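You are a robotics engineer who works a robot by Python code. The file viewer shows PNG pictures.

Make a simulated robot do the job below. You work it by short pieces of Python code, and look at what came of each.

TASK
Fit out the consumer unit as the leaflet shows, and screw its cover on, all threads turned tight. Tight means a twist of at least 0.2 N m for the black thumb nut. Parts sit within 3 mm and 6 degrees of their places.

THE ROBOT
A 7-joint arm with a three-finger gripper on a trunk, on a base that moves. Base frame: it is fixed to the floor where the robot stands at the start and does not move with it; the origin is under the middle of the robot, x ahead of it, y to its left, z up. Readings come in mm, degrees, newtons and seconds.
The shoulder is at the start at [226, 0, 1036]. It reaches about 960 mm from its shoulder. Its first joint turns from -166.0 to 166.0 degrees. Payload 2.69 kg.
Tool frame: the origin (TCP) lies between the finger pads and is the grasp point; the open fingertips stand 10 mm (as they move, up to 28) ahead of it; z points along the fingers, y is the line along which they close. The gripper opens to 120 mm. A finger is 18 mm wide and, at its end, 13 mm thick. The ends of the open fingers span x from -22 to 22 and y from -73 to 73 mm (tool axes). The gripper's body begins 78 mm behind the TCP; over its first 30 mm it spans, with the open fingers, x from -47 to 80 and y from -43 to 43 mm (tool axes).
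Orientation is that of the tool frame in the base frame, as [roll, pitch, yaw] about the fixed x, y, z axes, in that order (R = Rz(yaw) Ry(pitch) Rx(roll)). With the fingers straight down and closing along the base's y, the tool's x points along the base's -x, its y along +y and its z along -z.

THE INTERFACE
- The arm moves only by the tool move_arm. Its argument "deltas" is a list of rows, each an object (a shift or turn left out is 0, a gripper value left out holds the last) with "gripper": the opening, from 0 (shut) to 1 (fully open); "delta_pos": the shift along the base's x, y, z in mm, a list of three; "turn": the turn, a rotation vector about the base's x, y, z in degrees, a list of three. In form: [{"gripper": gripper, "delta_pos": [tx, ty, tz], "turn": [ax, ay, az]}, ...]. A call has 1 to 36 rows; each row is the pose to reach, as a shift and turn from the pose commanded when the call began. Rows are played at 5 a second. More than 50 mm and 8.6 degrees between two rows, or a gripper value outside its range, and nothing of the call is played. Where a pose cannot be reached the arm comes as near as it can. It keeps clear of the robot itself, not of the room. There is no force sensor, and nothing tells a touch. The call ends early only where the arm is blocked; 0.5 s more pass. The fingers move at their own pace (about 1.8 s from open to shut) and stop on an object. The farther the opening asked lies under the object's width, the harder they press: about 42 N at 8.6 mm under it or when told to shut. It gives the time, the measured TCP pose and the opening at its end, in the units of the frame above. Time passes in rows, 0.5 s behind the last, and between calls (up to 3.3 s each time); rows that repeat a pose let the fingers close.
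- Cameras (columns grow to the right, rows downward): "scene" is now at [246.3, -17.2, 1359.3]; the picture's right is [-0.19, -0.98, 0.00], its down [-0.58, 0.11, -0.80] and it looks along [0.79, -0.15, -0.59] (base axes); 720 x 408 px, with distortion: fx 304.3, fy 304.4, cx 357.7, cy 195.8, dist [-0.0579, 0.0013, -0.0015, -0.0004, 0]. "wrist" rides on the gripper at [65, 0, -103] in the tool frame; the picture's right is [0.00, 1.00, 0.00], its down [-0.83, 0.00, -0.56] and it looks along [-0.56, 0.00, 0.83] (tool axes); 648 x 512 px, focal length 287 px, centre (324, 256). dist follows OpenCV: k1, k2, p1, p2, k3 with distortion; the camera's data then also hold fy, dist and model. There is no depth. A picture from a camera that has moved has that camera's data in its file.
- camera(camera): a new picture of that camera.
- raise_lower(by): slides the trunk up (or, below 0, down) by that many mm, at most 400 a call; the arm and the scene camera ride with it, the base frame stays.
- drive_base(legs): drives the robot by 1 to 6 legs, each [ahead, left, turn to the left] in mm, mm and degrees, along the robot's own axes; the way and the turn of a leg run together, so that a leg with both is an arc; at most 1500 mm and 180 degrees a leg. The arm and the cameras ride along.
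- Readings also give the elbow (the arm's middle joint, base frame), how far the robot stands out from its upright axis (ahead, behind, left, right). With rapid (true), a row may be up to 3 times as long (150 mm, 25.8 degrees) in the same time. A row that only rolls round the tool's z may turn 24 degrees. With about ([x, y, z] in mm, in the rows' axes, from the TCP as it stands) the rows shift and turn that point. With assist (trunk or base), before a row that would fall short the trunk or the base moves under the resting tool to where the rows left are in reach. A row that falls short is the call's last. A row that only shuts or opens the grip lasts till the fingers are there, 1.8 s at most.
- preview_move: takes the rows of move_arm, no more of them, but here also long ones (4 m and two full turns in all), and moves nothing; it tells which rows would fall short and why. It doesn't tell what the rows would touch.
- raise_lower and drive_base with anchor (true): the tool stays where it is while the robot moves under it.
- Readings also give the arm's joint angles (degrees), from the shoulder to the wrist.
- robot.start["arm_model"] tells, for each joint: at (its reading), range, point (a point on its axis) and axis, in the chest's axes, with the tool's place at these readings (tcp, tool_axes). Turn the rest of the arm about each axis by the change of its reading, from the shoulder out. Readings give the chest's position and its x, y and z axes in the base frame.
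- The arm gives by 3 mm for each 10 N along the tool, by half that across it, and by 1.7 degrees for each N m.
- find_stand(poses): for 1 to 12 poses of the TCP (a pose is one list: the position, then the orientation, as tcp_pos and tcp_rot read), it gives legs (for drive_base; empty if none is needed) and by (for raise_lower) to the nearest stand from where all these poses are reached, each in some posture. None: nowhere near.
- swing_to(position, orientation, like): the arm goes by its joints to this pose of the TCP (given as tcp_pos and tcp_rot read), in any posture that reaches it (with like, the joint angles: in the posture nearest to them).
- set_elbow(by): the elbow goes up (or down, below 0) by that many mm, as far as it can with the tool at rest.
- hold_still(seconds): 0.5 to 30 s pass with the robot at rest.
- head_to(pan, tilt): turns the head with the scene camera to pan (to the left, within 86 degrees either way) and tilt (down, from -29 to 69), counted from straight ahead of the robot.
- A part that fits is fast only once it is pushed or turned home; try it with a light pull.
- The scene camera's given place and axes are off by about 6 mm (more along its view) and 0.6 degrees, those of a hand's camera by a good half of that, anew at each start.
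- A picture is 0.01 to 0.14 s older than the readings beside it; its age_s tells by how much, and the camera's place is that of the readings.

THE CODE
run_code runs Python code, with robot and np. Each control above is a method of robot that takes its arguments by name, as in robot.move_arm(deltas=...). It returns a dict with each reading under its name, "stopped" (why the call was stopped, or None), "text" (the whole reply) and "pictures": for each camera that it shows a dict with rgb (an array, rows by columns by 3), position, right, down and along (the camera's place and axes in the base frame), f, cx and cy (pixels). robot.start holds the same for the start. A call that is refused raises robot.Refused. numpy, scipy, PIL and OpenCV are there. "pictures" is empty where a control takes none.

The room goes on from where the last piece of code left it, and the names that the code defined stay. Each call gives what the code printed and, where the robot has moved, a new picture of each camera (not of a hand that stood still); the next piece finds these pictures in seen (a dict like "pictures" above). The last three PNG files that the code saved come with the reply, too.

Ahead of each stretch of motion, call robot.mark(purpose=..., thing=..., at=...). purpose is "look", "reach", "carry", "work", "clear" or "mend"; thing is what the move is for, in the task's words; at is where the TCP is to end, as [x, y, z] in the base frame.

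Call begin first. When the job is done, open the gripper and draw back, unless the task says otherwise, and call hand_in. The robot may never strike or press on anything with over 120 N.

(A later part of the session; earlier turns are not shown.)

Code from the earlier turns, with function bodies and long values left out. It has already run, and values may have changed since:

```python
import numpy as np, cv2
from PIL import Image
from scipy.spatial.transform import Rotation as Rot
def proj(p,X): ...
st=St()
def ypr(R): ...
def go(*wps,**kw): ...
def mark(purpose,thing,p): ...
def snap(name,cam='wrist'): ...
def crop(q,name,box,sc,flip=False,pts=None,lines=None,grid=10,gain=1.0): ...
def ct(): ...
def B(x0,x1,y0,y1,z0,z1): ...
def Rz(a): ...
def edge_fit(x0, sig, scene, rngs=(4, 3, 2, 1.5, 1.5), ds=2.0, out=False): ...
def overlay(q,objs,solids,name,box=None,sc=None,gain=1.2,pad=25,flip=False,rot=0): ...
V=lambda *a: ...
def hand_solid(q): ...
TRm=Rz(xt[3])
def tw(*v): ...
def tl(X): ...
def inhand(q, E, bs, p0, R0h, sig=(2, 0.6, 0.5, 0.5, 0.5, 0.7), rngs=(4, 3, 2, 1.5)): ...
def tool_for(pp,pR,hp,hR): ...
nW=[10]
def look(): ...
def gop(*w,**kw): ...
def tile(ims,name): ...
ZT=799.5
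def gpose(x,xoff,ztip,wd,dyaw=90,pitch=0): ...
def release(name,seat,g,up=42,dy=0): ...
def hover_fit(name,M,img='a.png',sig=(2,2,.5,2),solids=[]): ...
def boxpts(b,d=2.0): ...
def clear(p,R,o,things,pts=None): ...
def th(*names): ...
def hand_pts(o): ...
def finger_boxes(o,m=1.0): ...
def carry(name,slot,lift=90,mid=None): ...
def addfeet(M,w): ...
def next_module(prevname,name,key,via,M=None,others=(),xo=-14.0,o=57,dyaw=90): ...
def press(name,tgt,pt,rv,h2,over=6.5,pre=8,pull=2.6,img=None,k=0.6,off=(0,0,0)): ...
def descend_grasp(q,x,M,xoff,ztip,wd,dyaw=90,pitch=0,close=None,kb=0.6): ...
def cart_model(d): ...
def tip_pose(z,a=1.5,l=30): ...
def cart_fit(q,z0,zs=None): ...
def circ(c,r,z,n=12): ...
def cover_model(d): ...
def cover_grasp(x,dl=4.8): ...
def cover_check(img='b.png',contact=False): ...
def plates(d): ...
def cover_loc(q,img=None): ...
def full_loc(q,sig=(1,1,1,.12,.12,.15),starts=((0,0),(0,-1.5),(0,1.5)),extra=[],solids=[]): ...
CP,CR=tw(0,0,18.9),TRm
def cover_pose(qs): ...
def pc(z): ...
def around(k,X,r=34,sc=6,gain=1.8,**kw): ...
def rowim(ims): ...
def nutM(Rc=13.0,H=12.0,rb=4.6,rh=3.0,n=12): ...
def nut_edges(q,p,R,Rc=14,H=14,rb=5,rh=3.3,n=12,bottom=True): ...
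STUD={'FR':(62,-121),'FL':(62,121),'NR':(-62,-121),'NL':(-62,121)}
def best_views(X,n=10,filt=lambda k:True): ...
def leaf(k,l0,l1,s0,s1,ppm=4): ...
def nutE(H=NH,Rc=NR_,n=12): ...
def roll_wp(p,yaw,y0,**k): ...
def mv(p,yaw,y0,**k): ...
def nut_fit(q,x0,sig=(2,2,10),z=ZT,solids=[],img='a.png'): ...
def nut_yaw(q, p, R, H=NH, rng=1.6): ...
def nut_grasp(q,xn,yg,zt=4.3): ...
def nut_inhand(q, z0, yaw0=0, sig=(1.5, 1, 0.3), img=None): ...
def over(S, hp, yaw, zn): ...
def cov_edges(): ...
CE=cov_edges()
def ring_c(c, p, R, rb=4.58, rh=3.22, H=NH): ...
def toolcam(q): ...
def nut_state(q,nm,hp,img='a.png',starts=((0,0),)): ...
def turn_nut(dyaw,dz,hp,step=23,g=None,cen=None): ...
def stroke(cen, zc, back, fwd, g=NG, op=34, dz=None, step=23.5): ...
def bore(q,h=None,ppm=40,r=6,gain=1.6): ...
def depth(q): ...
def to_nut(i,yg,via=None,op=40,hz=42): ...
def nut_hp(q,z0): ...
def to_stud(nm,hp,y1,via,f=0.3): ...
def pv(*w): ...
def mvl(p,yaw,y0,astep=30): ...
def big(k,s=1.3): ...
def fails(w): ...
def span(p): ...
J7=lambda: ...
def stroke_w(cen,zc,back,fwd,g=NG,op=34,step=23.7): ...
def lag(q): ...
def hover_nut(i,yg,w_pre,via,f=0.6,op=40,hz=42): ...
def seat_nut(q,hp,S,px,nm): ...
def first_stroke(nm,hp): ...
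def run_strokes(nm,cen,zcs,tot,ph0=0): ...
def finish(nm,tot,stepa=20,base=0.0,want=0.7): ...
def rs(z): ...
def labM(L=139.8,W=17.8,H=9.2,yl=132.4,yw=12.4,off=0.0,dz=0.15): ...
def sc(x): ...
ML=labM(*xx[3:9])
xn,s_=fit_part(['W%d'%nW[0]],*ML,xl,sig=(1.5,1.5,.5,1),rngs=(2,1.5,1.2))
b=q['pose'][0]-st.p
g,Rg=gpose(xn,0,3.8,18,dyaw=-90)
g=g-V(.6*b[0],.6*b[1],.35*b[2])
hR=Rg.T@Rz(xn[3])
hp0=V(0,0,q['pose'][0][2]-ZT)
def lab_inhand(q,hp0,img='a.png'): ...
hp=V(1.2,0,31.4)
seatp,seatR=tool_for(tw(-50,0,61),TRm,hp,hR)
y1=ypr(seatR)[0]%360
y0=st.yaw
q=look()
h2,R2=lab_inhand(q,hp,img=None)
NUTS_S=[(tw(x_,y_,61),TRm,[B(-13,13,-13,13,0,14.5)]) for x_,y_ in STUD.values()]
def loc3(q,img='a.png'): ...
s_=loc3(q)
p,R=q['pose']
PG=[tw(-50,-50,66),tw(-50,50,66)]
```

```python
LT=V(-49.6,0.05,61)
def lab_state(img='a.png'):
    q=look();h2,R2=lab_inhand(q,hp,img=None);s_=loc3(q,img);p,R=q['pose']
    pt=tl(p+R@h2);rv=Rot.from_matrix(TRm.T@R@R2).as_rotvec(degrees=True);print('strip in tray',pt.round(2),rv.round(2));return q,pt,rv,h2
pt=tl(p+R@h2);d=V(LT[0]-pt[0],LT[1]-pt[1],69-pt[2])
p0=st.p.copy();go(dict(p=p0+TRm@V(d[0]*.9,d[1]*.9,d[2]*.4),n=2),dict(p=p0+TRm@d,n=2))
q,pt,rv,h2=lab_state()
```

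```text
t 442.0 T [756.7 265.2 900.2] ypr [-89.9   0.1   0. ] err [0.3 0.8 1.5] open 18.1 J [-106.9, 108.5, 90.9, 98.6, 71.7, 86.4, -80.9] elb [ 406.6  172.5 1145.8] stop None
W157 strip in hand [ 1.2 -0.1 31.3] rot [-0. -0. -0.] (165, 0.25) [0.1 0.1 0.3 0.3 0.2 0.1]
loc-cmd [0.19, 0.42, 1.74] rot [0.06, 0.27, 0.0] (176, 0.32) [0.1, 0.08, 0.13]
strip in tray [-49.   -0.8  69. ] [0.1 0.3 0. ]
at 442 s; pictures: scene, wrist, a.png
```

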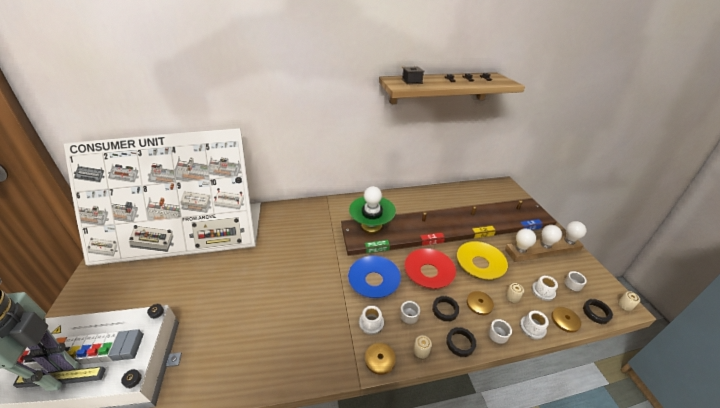

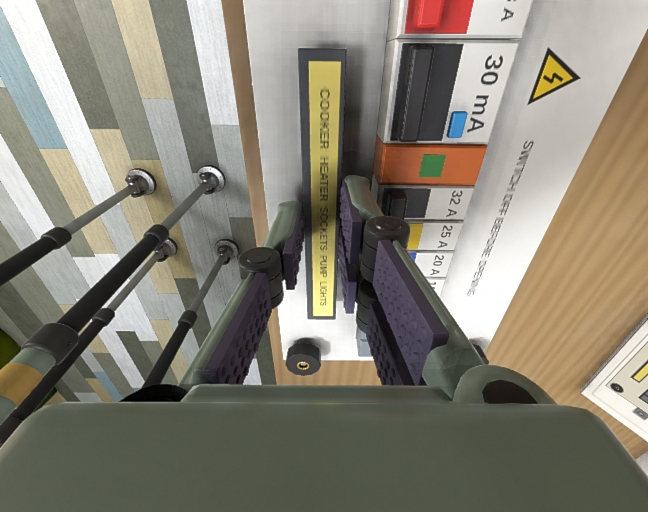

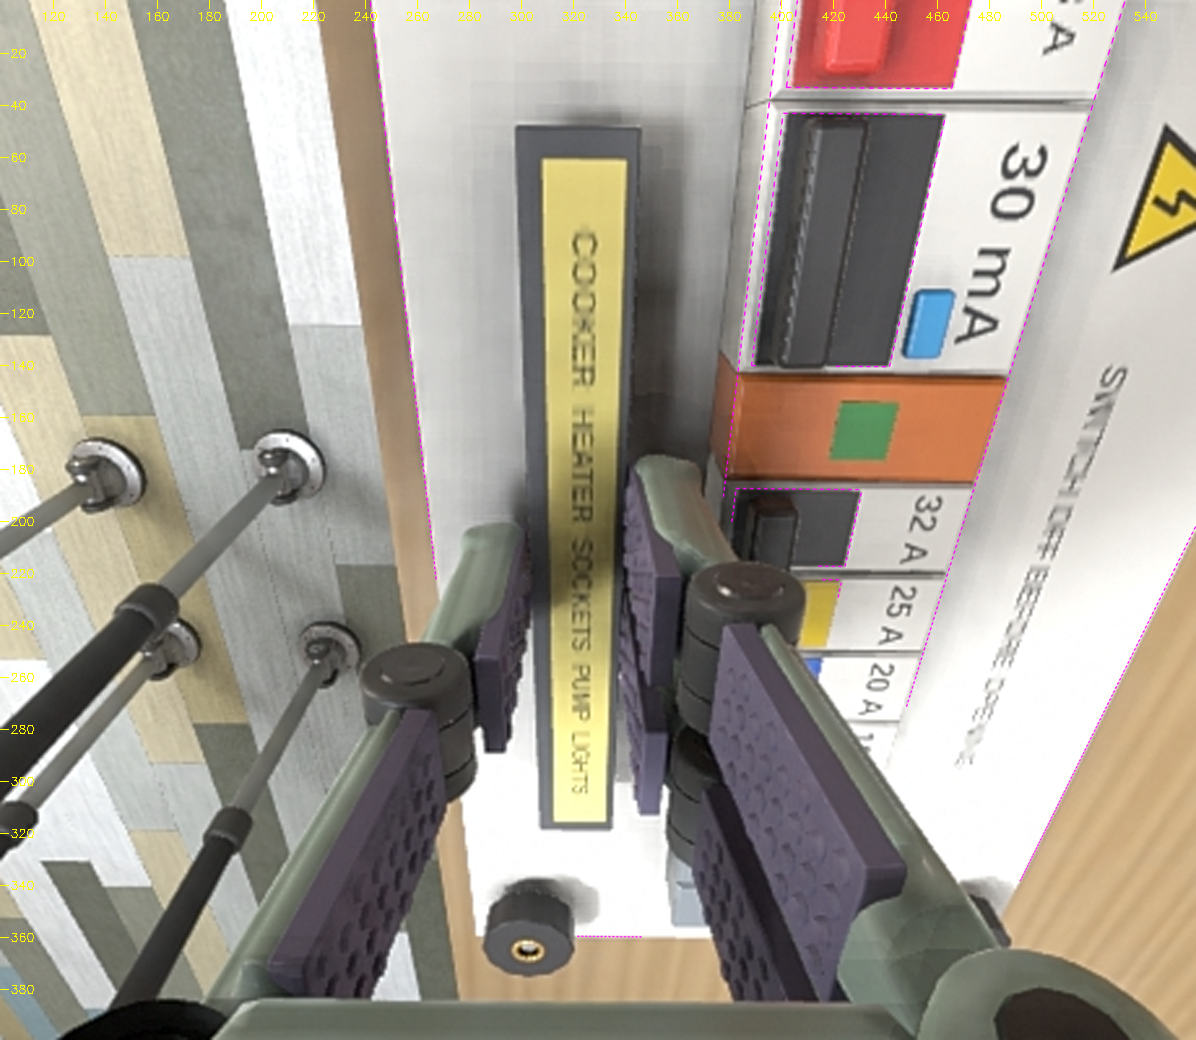

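```python
p0=st.p.copy();d=V(-0.45,0.65,0)
go(dict(p=p0+d+[0,0,-2]),dict(p=p0+d+[0,0,-7.5],n=2))
q,pt,rv,h2=lab_state()
```

```text
t 443.0 T [756.1 264.6 893.3] ypr [-89.9  -0.1  -0.2] err [ 0.  -0.4  2.1] open 18.1 J [-106.8, 108.2, 91.6, 98.8, 72.3, 86.0, -80.9] elb [ 407.6  176.1 1143.3] stop None
W158 strip in hand [ 1.2 -0.1 31.3] rot [-0. -0. -0.] (165, 0.26) [0.1 0.1 0.3 0.3 0.2 0.1]
loc-cmd [0.24, 0.7, 2.69] rot [0.23, 0.55, 0.01] (167, 0.26) [0.09, 0.07, 0.14]
strip in tray [-49.5   0.3  62.5] [0.2 0.6 0.1]
at 443 s; pictures: scene, wrist, a.png
```

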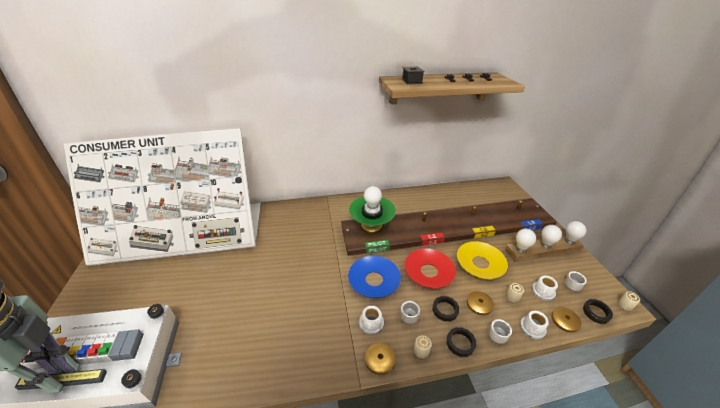

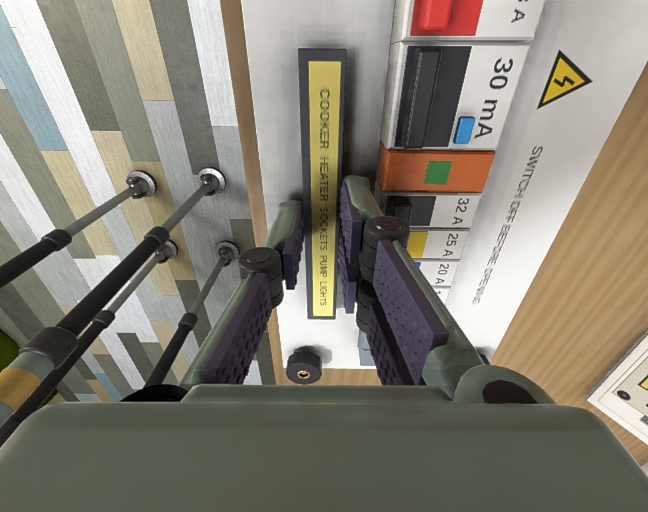

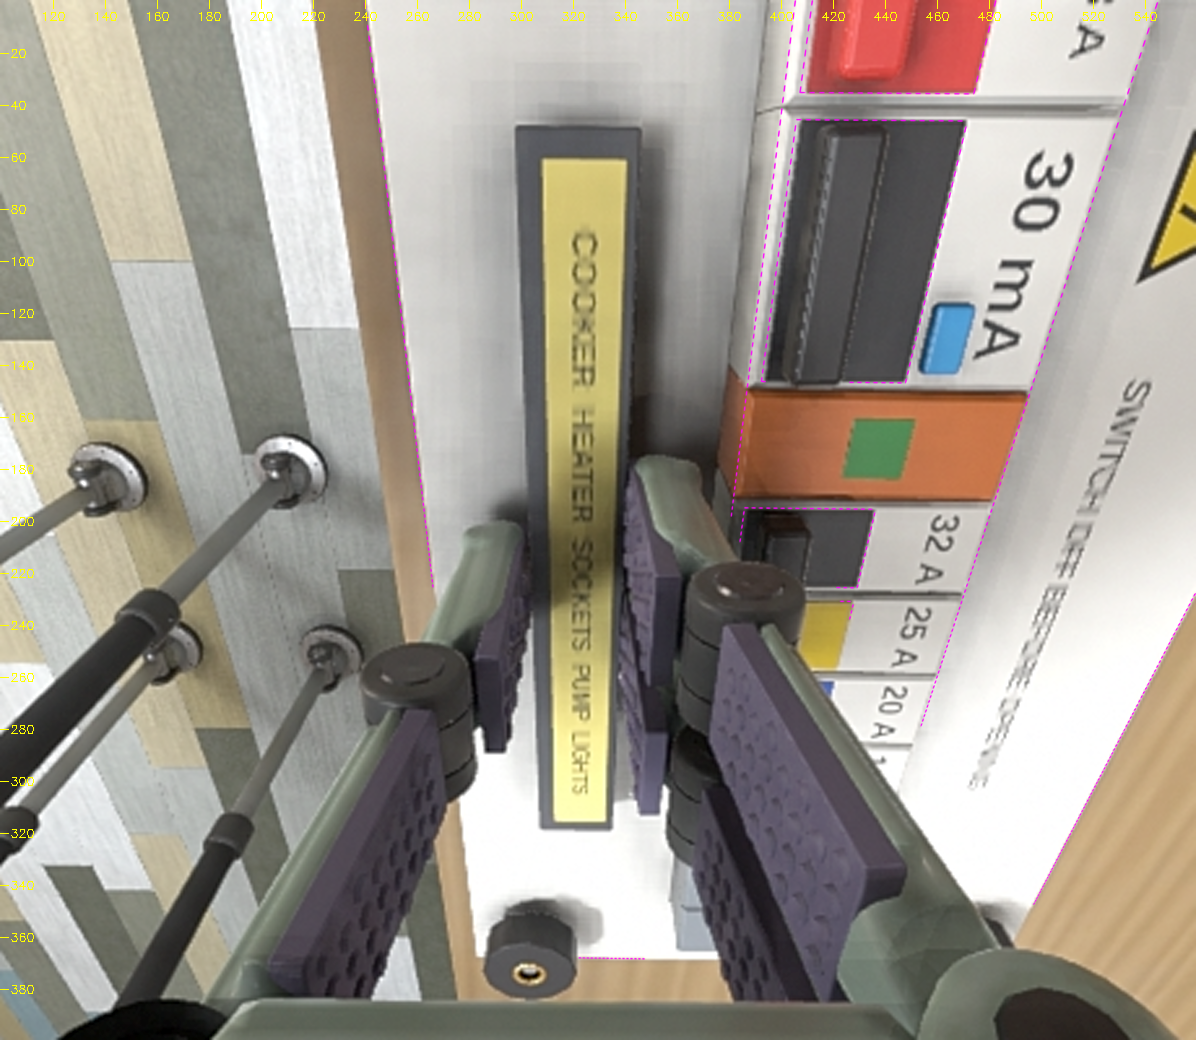

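```python
mark('work','label strip',seatp)
pz=st.p.copy()
go(dict(p=pz+[0,0,-7.5],n=3))
q,pt,rv,h2=lab_state()
```

```text
t 443.8 T [756.1 264.6 893.2] ypr [-89.9  -0.2  -0.2] err [ 0.  -0.4  9.5] open 18.1 J [-106.6, 108.1, 91.7, 98.7, 72.4, 85.9, -80.9] elb [ 407.9  175.  1144.8] stop None
W159 strip in hand [ 1.2 -0.1 31.3] rot [-0. -0. -0.] (165, 0.26) [0.1 0.1 0.3 0.3 0.2 0.1]
loc-cmd [0.22, 0.66, 10.17] rot [0.32, 0.52, 0.02] (170, 0.3) [0.09, 0.07, 0.14]
strip in tray [-49.6   0.3  62.4] [0.3 0.5 0. ]
at 444 s; pictures: scene, wrist, a.png
```

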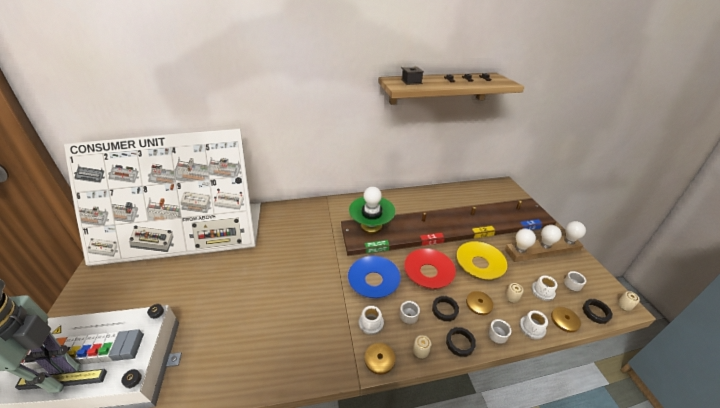

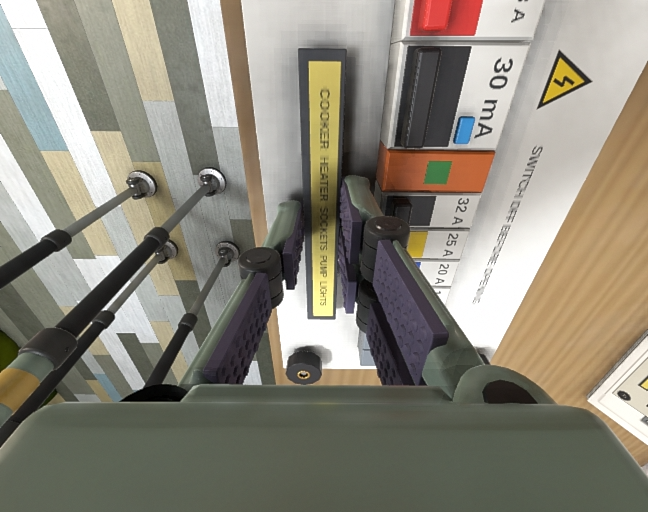

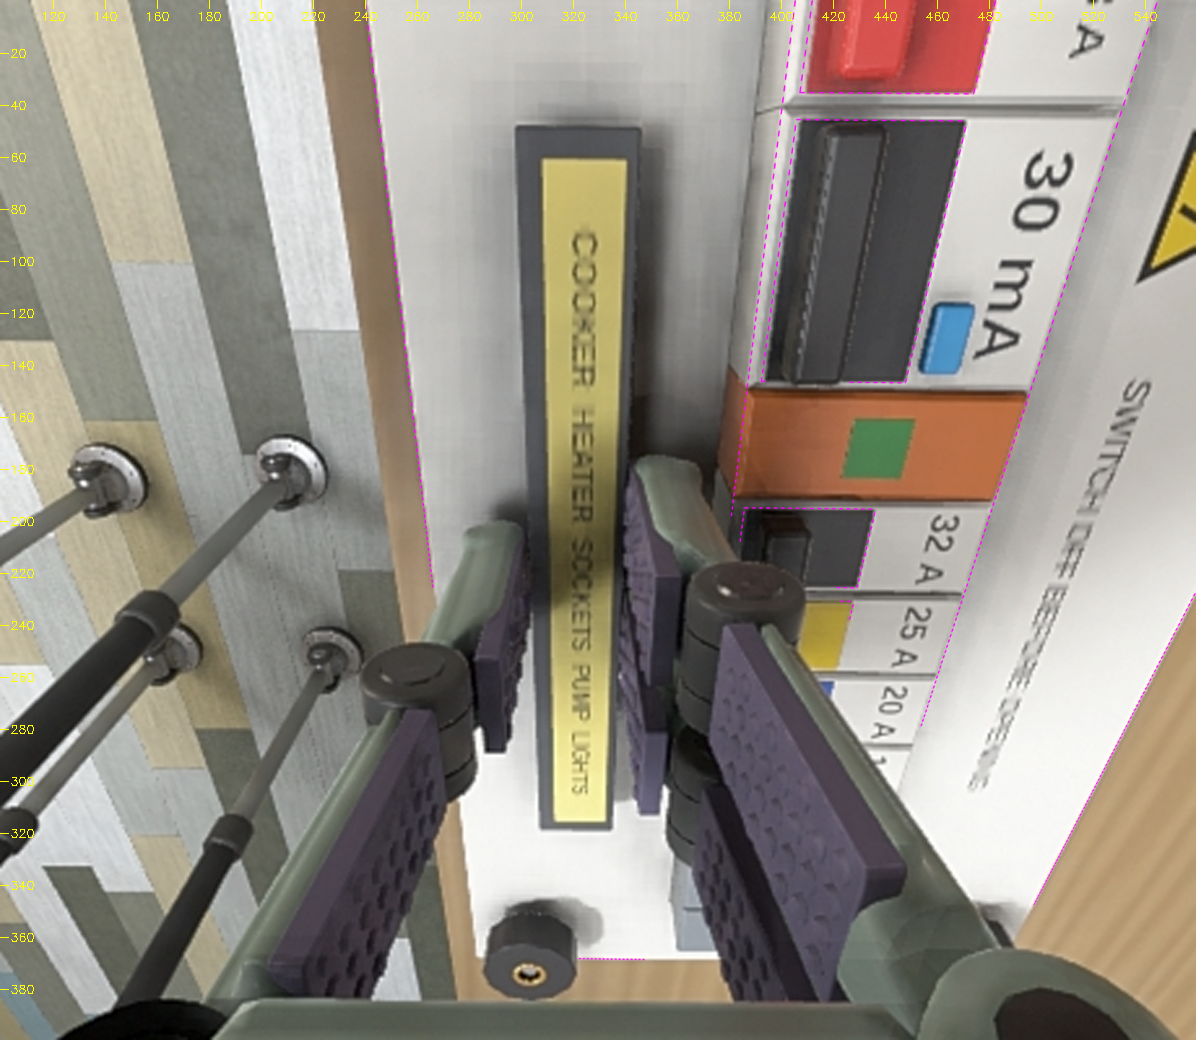

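```python
z_press=q['pose'][0][2]
go(dict(p=pz+[0,0,3.4],n=3))
q,pt,rv,h2=lab_state();print('rise',q['pose'][0][2]-z_press)
```

```text
t 444.7 T [756.1 264.6 893.3] ypr [-89.9  -0.1  -0.2] err [ 0.  -0.4 -1.3] open 18.1 J [-106.8, 108.3, 91.6, 98.8, 72.2, 85.9, -80.9] elb [ 409.6  174.7 1143.4] stop None
W160 strip in hand [ 1.2 -0.1 31.3] rot [-0. -0. -0.] (165, 0.27) [0.1 0.1 0.3 0.3 0.2 0.1]
loc-cmd [0.23, 0.71, -0.68] rot [0.19, 0.57, 0.01] (167, 0.28) [0.09, 0.07, 0.14]
strip in tray [-49.6   0.3  62.5] [0.2 0.6 0. ]
rise 0.055518132616839466
at 445 s; pictures: scene, wrist, a.png
```

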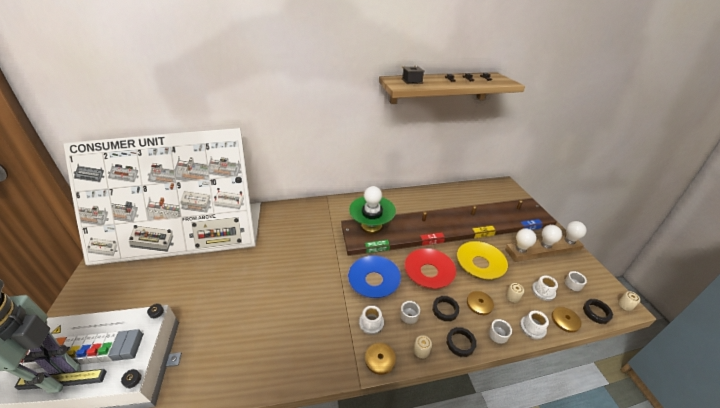

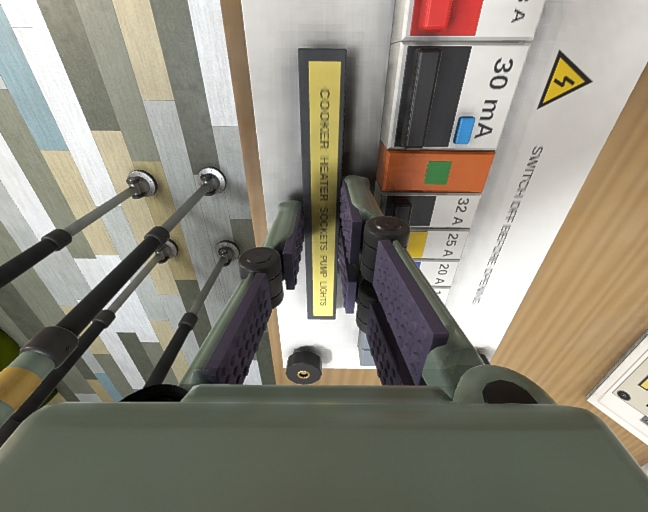

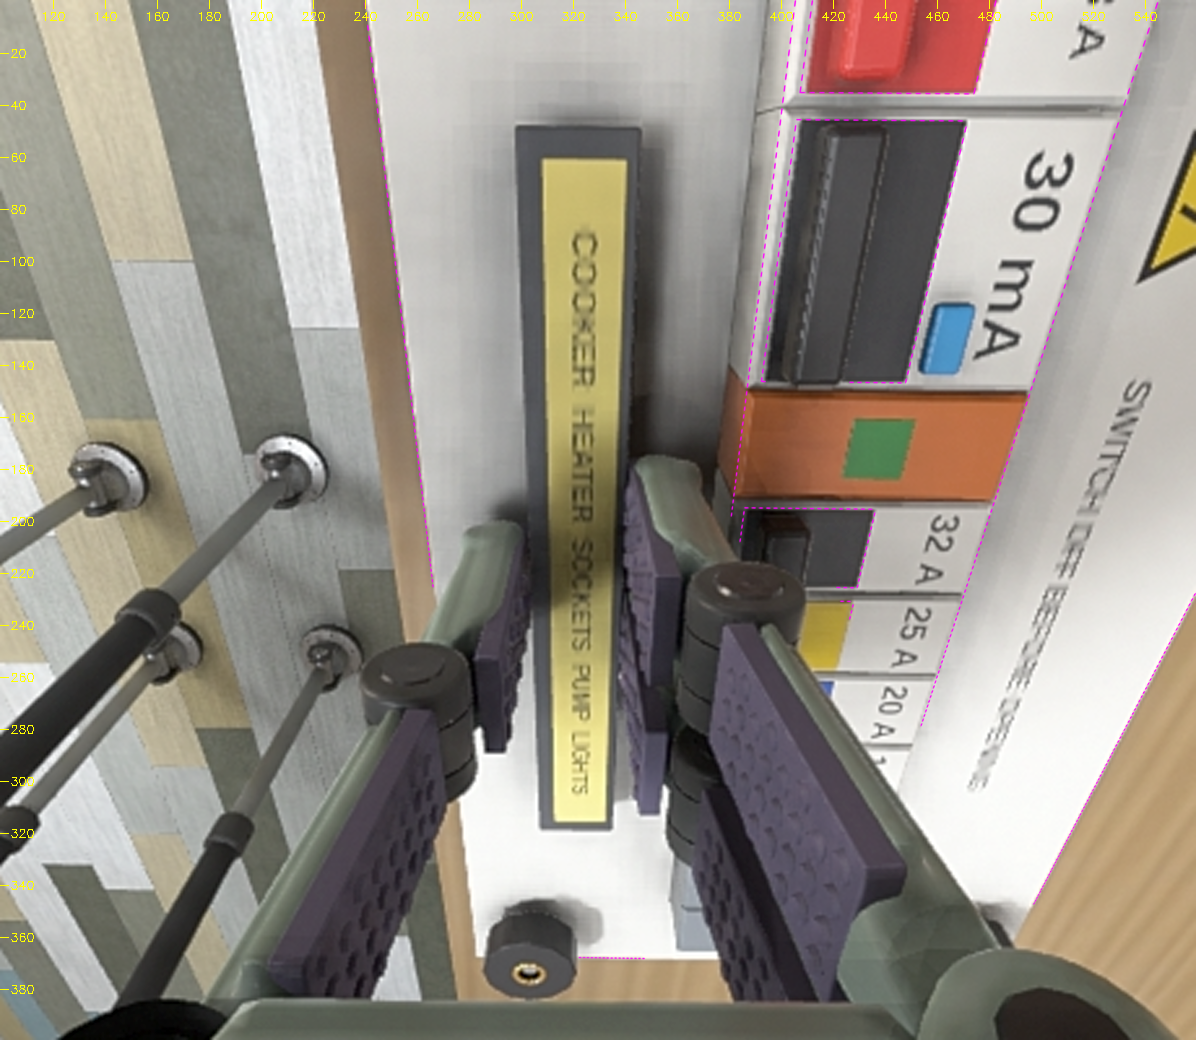

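```python
pe=V(715,250,1000)
mark('clear','label strip',pe)
gop(dict(p=pz+[0,0,1.3]),dict(g=23.5),dict(p=pz+[-1.2,0,16],step=15),dict(p=pz+[-4,0,45],step=30),dict(p=pe,g=110,n=5));st.held=None
q=look();s_=loc3(q,None)
x=edge_fit([-49.6,0,61.3,0,0,0],[1,1,2,.7,.7,.5],lambda x:[(q,[(tw(*x[:3]),TRm@Rot.from_rotvec(x[3:],degrees=True).as_matrix(),ML[0])],[(tw(*x[:3]),TRm,ML[1]),hand_solid(q)])],rngs=(1.5,1.2,1.1));print('strip',x.round(2),edge_fit.sd.round(2),edge_fit.info)
cover_pose([q])
im=crop(q,None,(215,10,520,330),4,grid=0,gain=1.1);Image.fromarray(np.ascontiguousarray(np.rot90(im))).save('a.png')
s=snap('S10','scene');crop(s,'b.png',(0,250,260,408),5,grid=0);
```

```text
t 447.2 T [ 713.9  250.6 1001.1] ypr [-89.9   0.3   0.4] err [-1.1  0.6  1.1] open 106.3 J [-113.0, 109.5, 75.9, 99.2, 68.0, 99.7, -80.4] elb [ 368.9  156.8 1158.3] stop None
W161 loc-cmd [-0.47, 1.02, 1.29] rot [-0.14, -0.3, 0.03] (354, 0.3) [0.25, 0.26, 0.25]
strip [-49.5   0.3  62.3   0.3   0.4   0. ] [0.1 0.1 0.6 0.6 0.5 0.1] (162, 0.23)
cover [-0.21, 0.24, 20.51, 0.4, -0.24, 0.25] [0.15, 0.43, 0.3, 0.25, 0.16, 0.08] (113, 0.2)
at 447 s; pictures: scene, wrist, a.png, b.png
```

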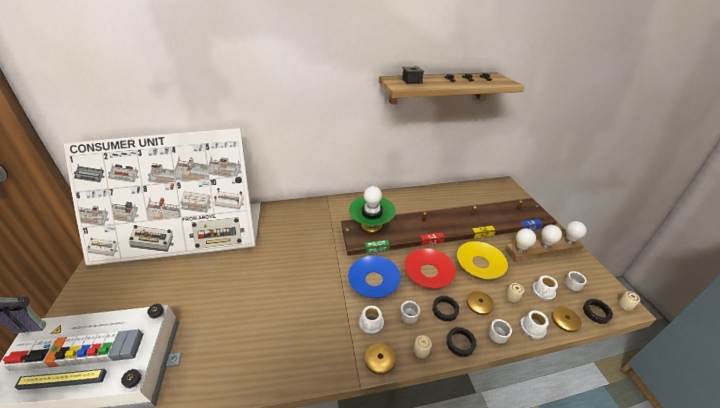

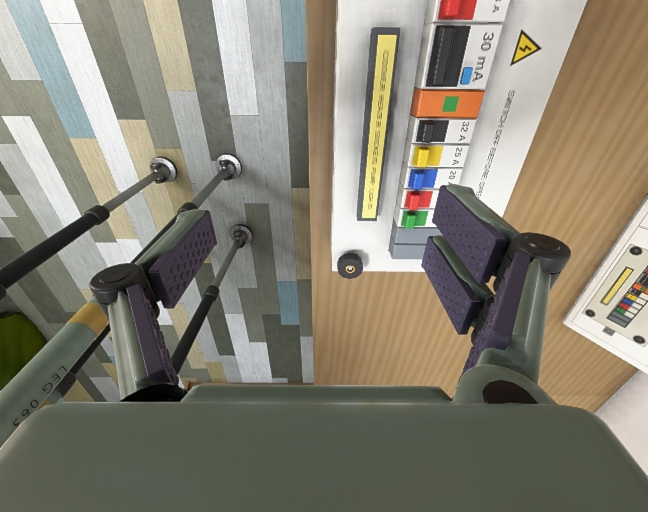

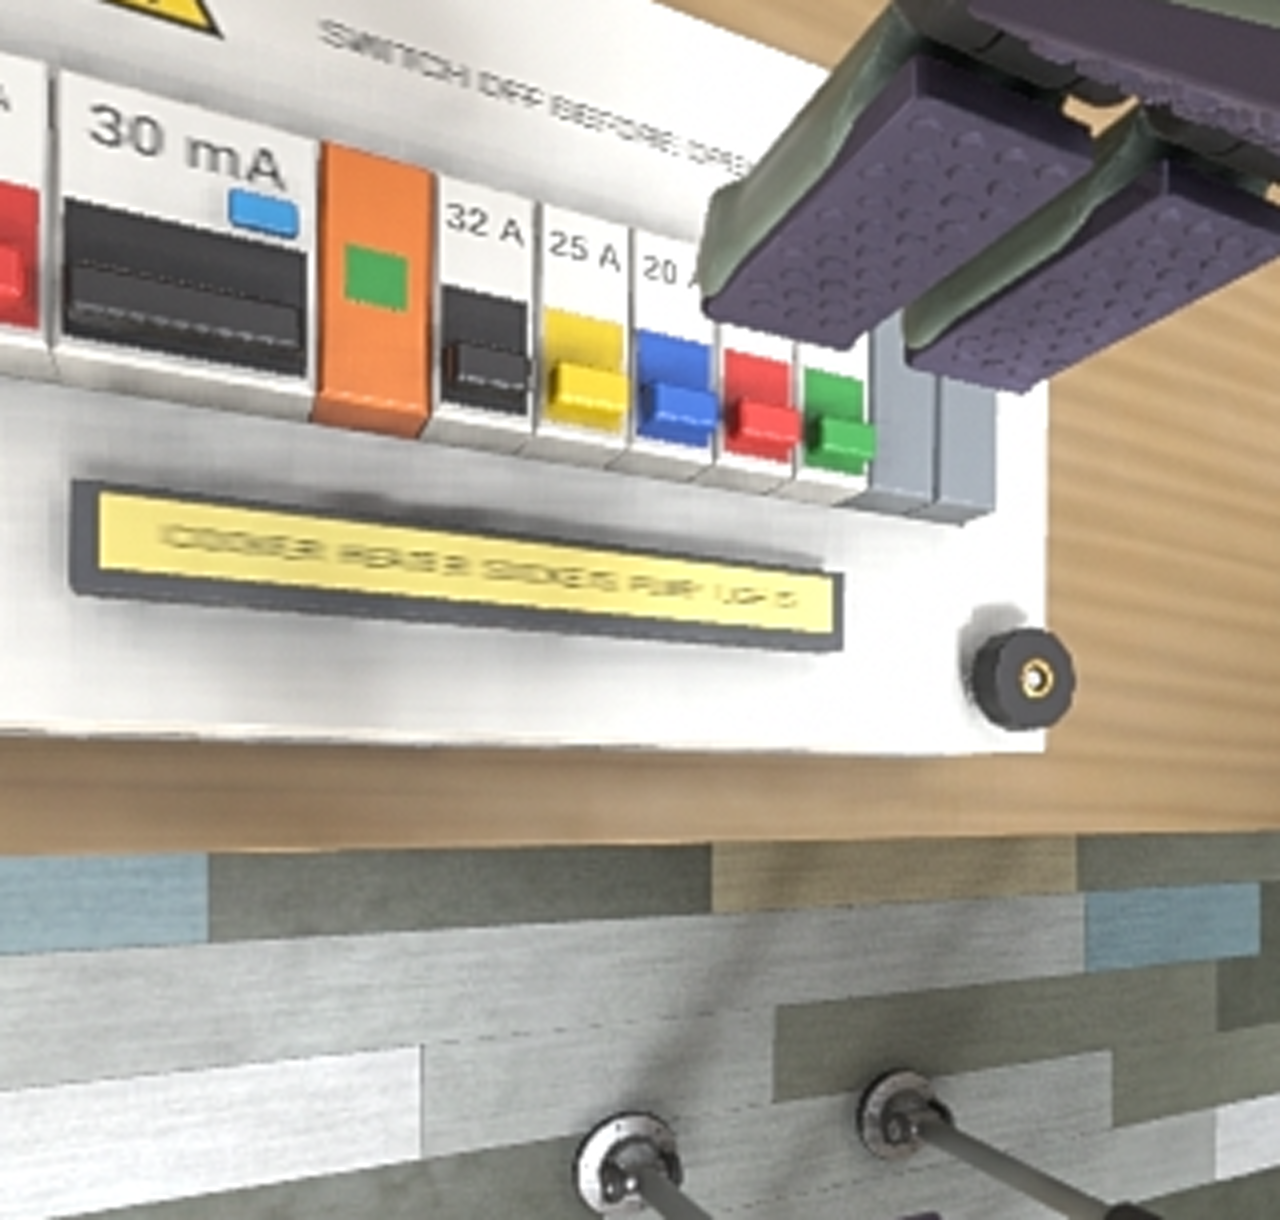

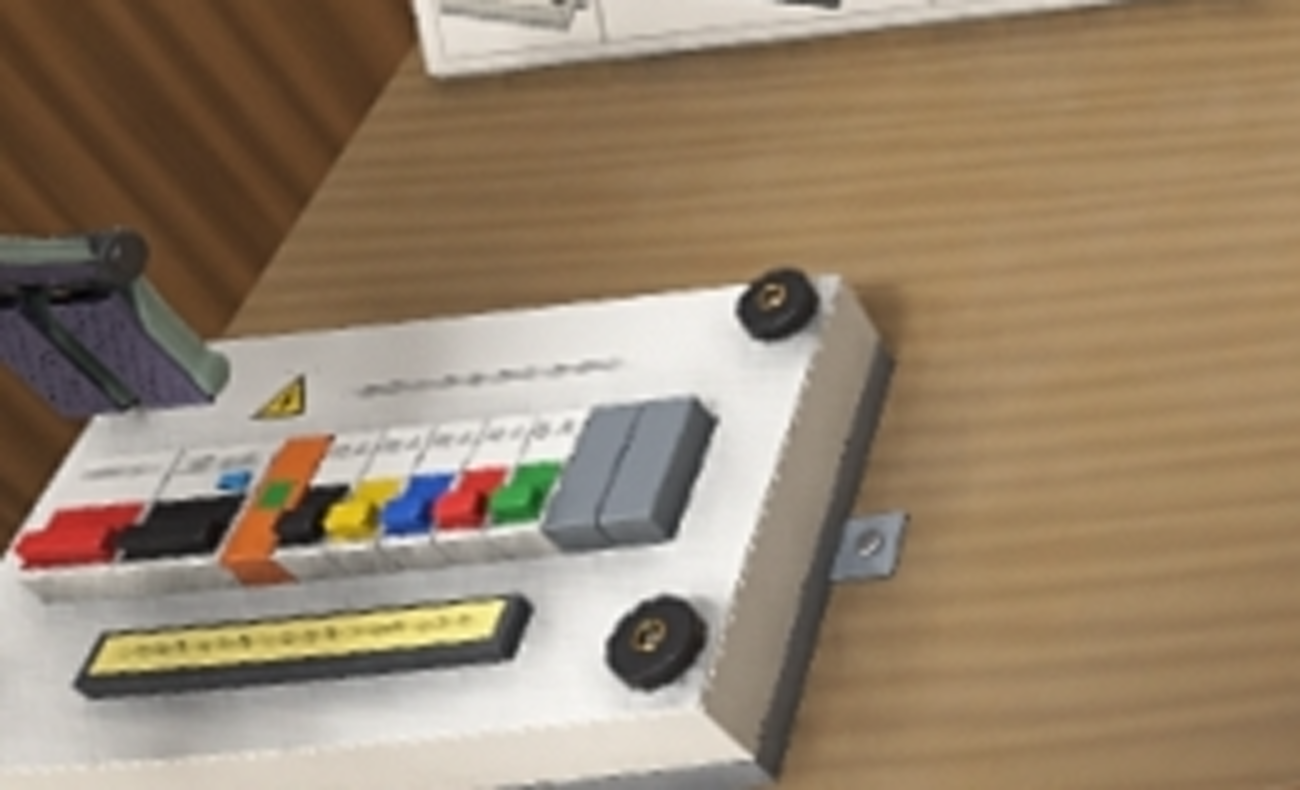

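Request:
hand_in()

```text
Handed in.
```

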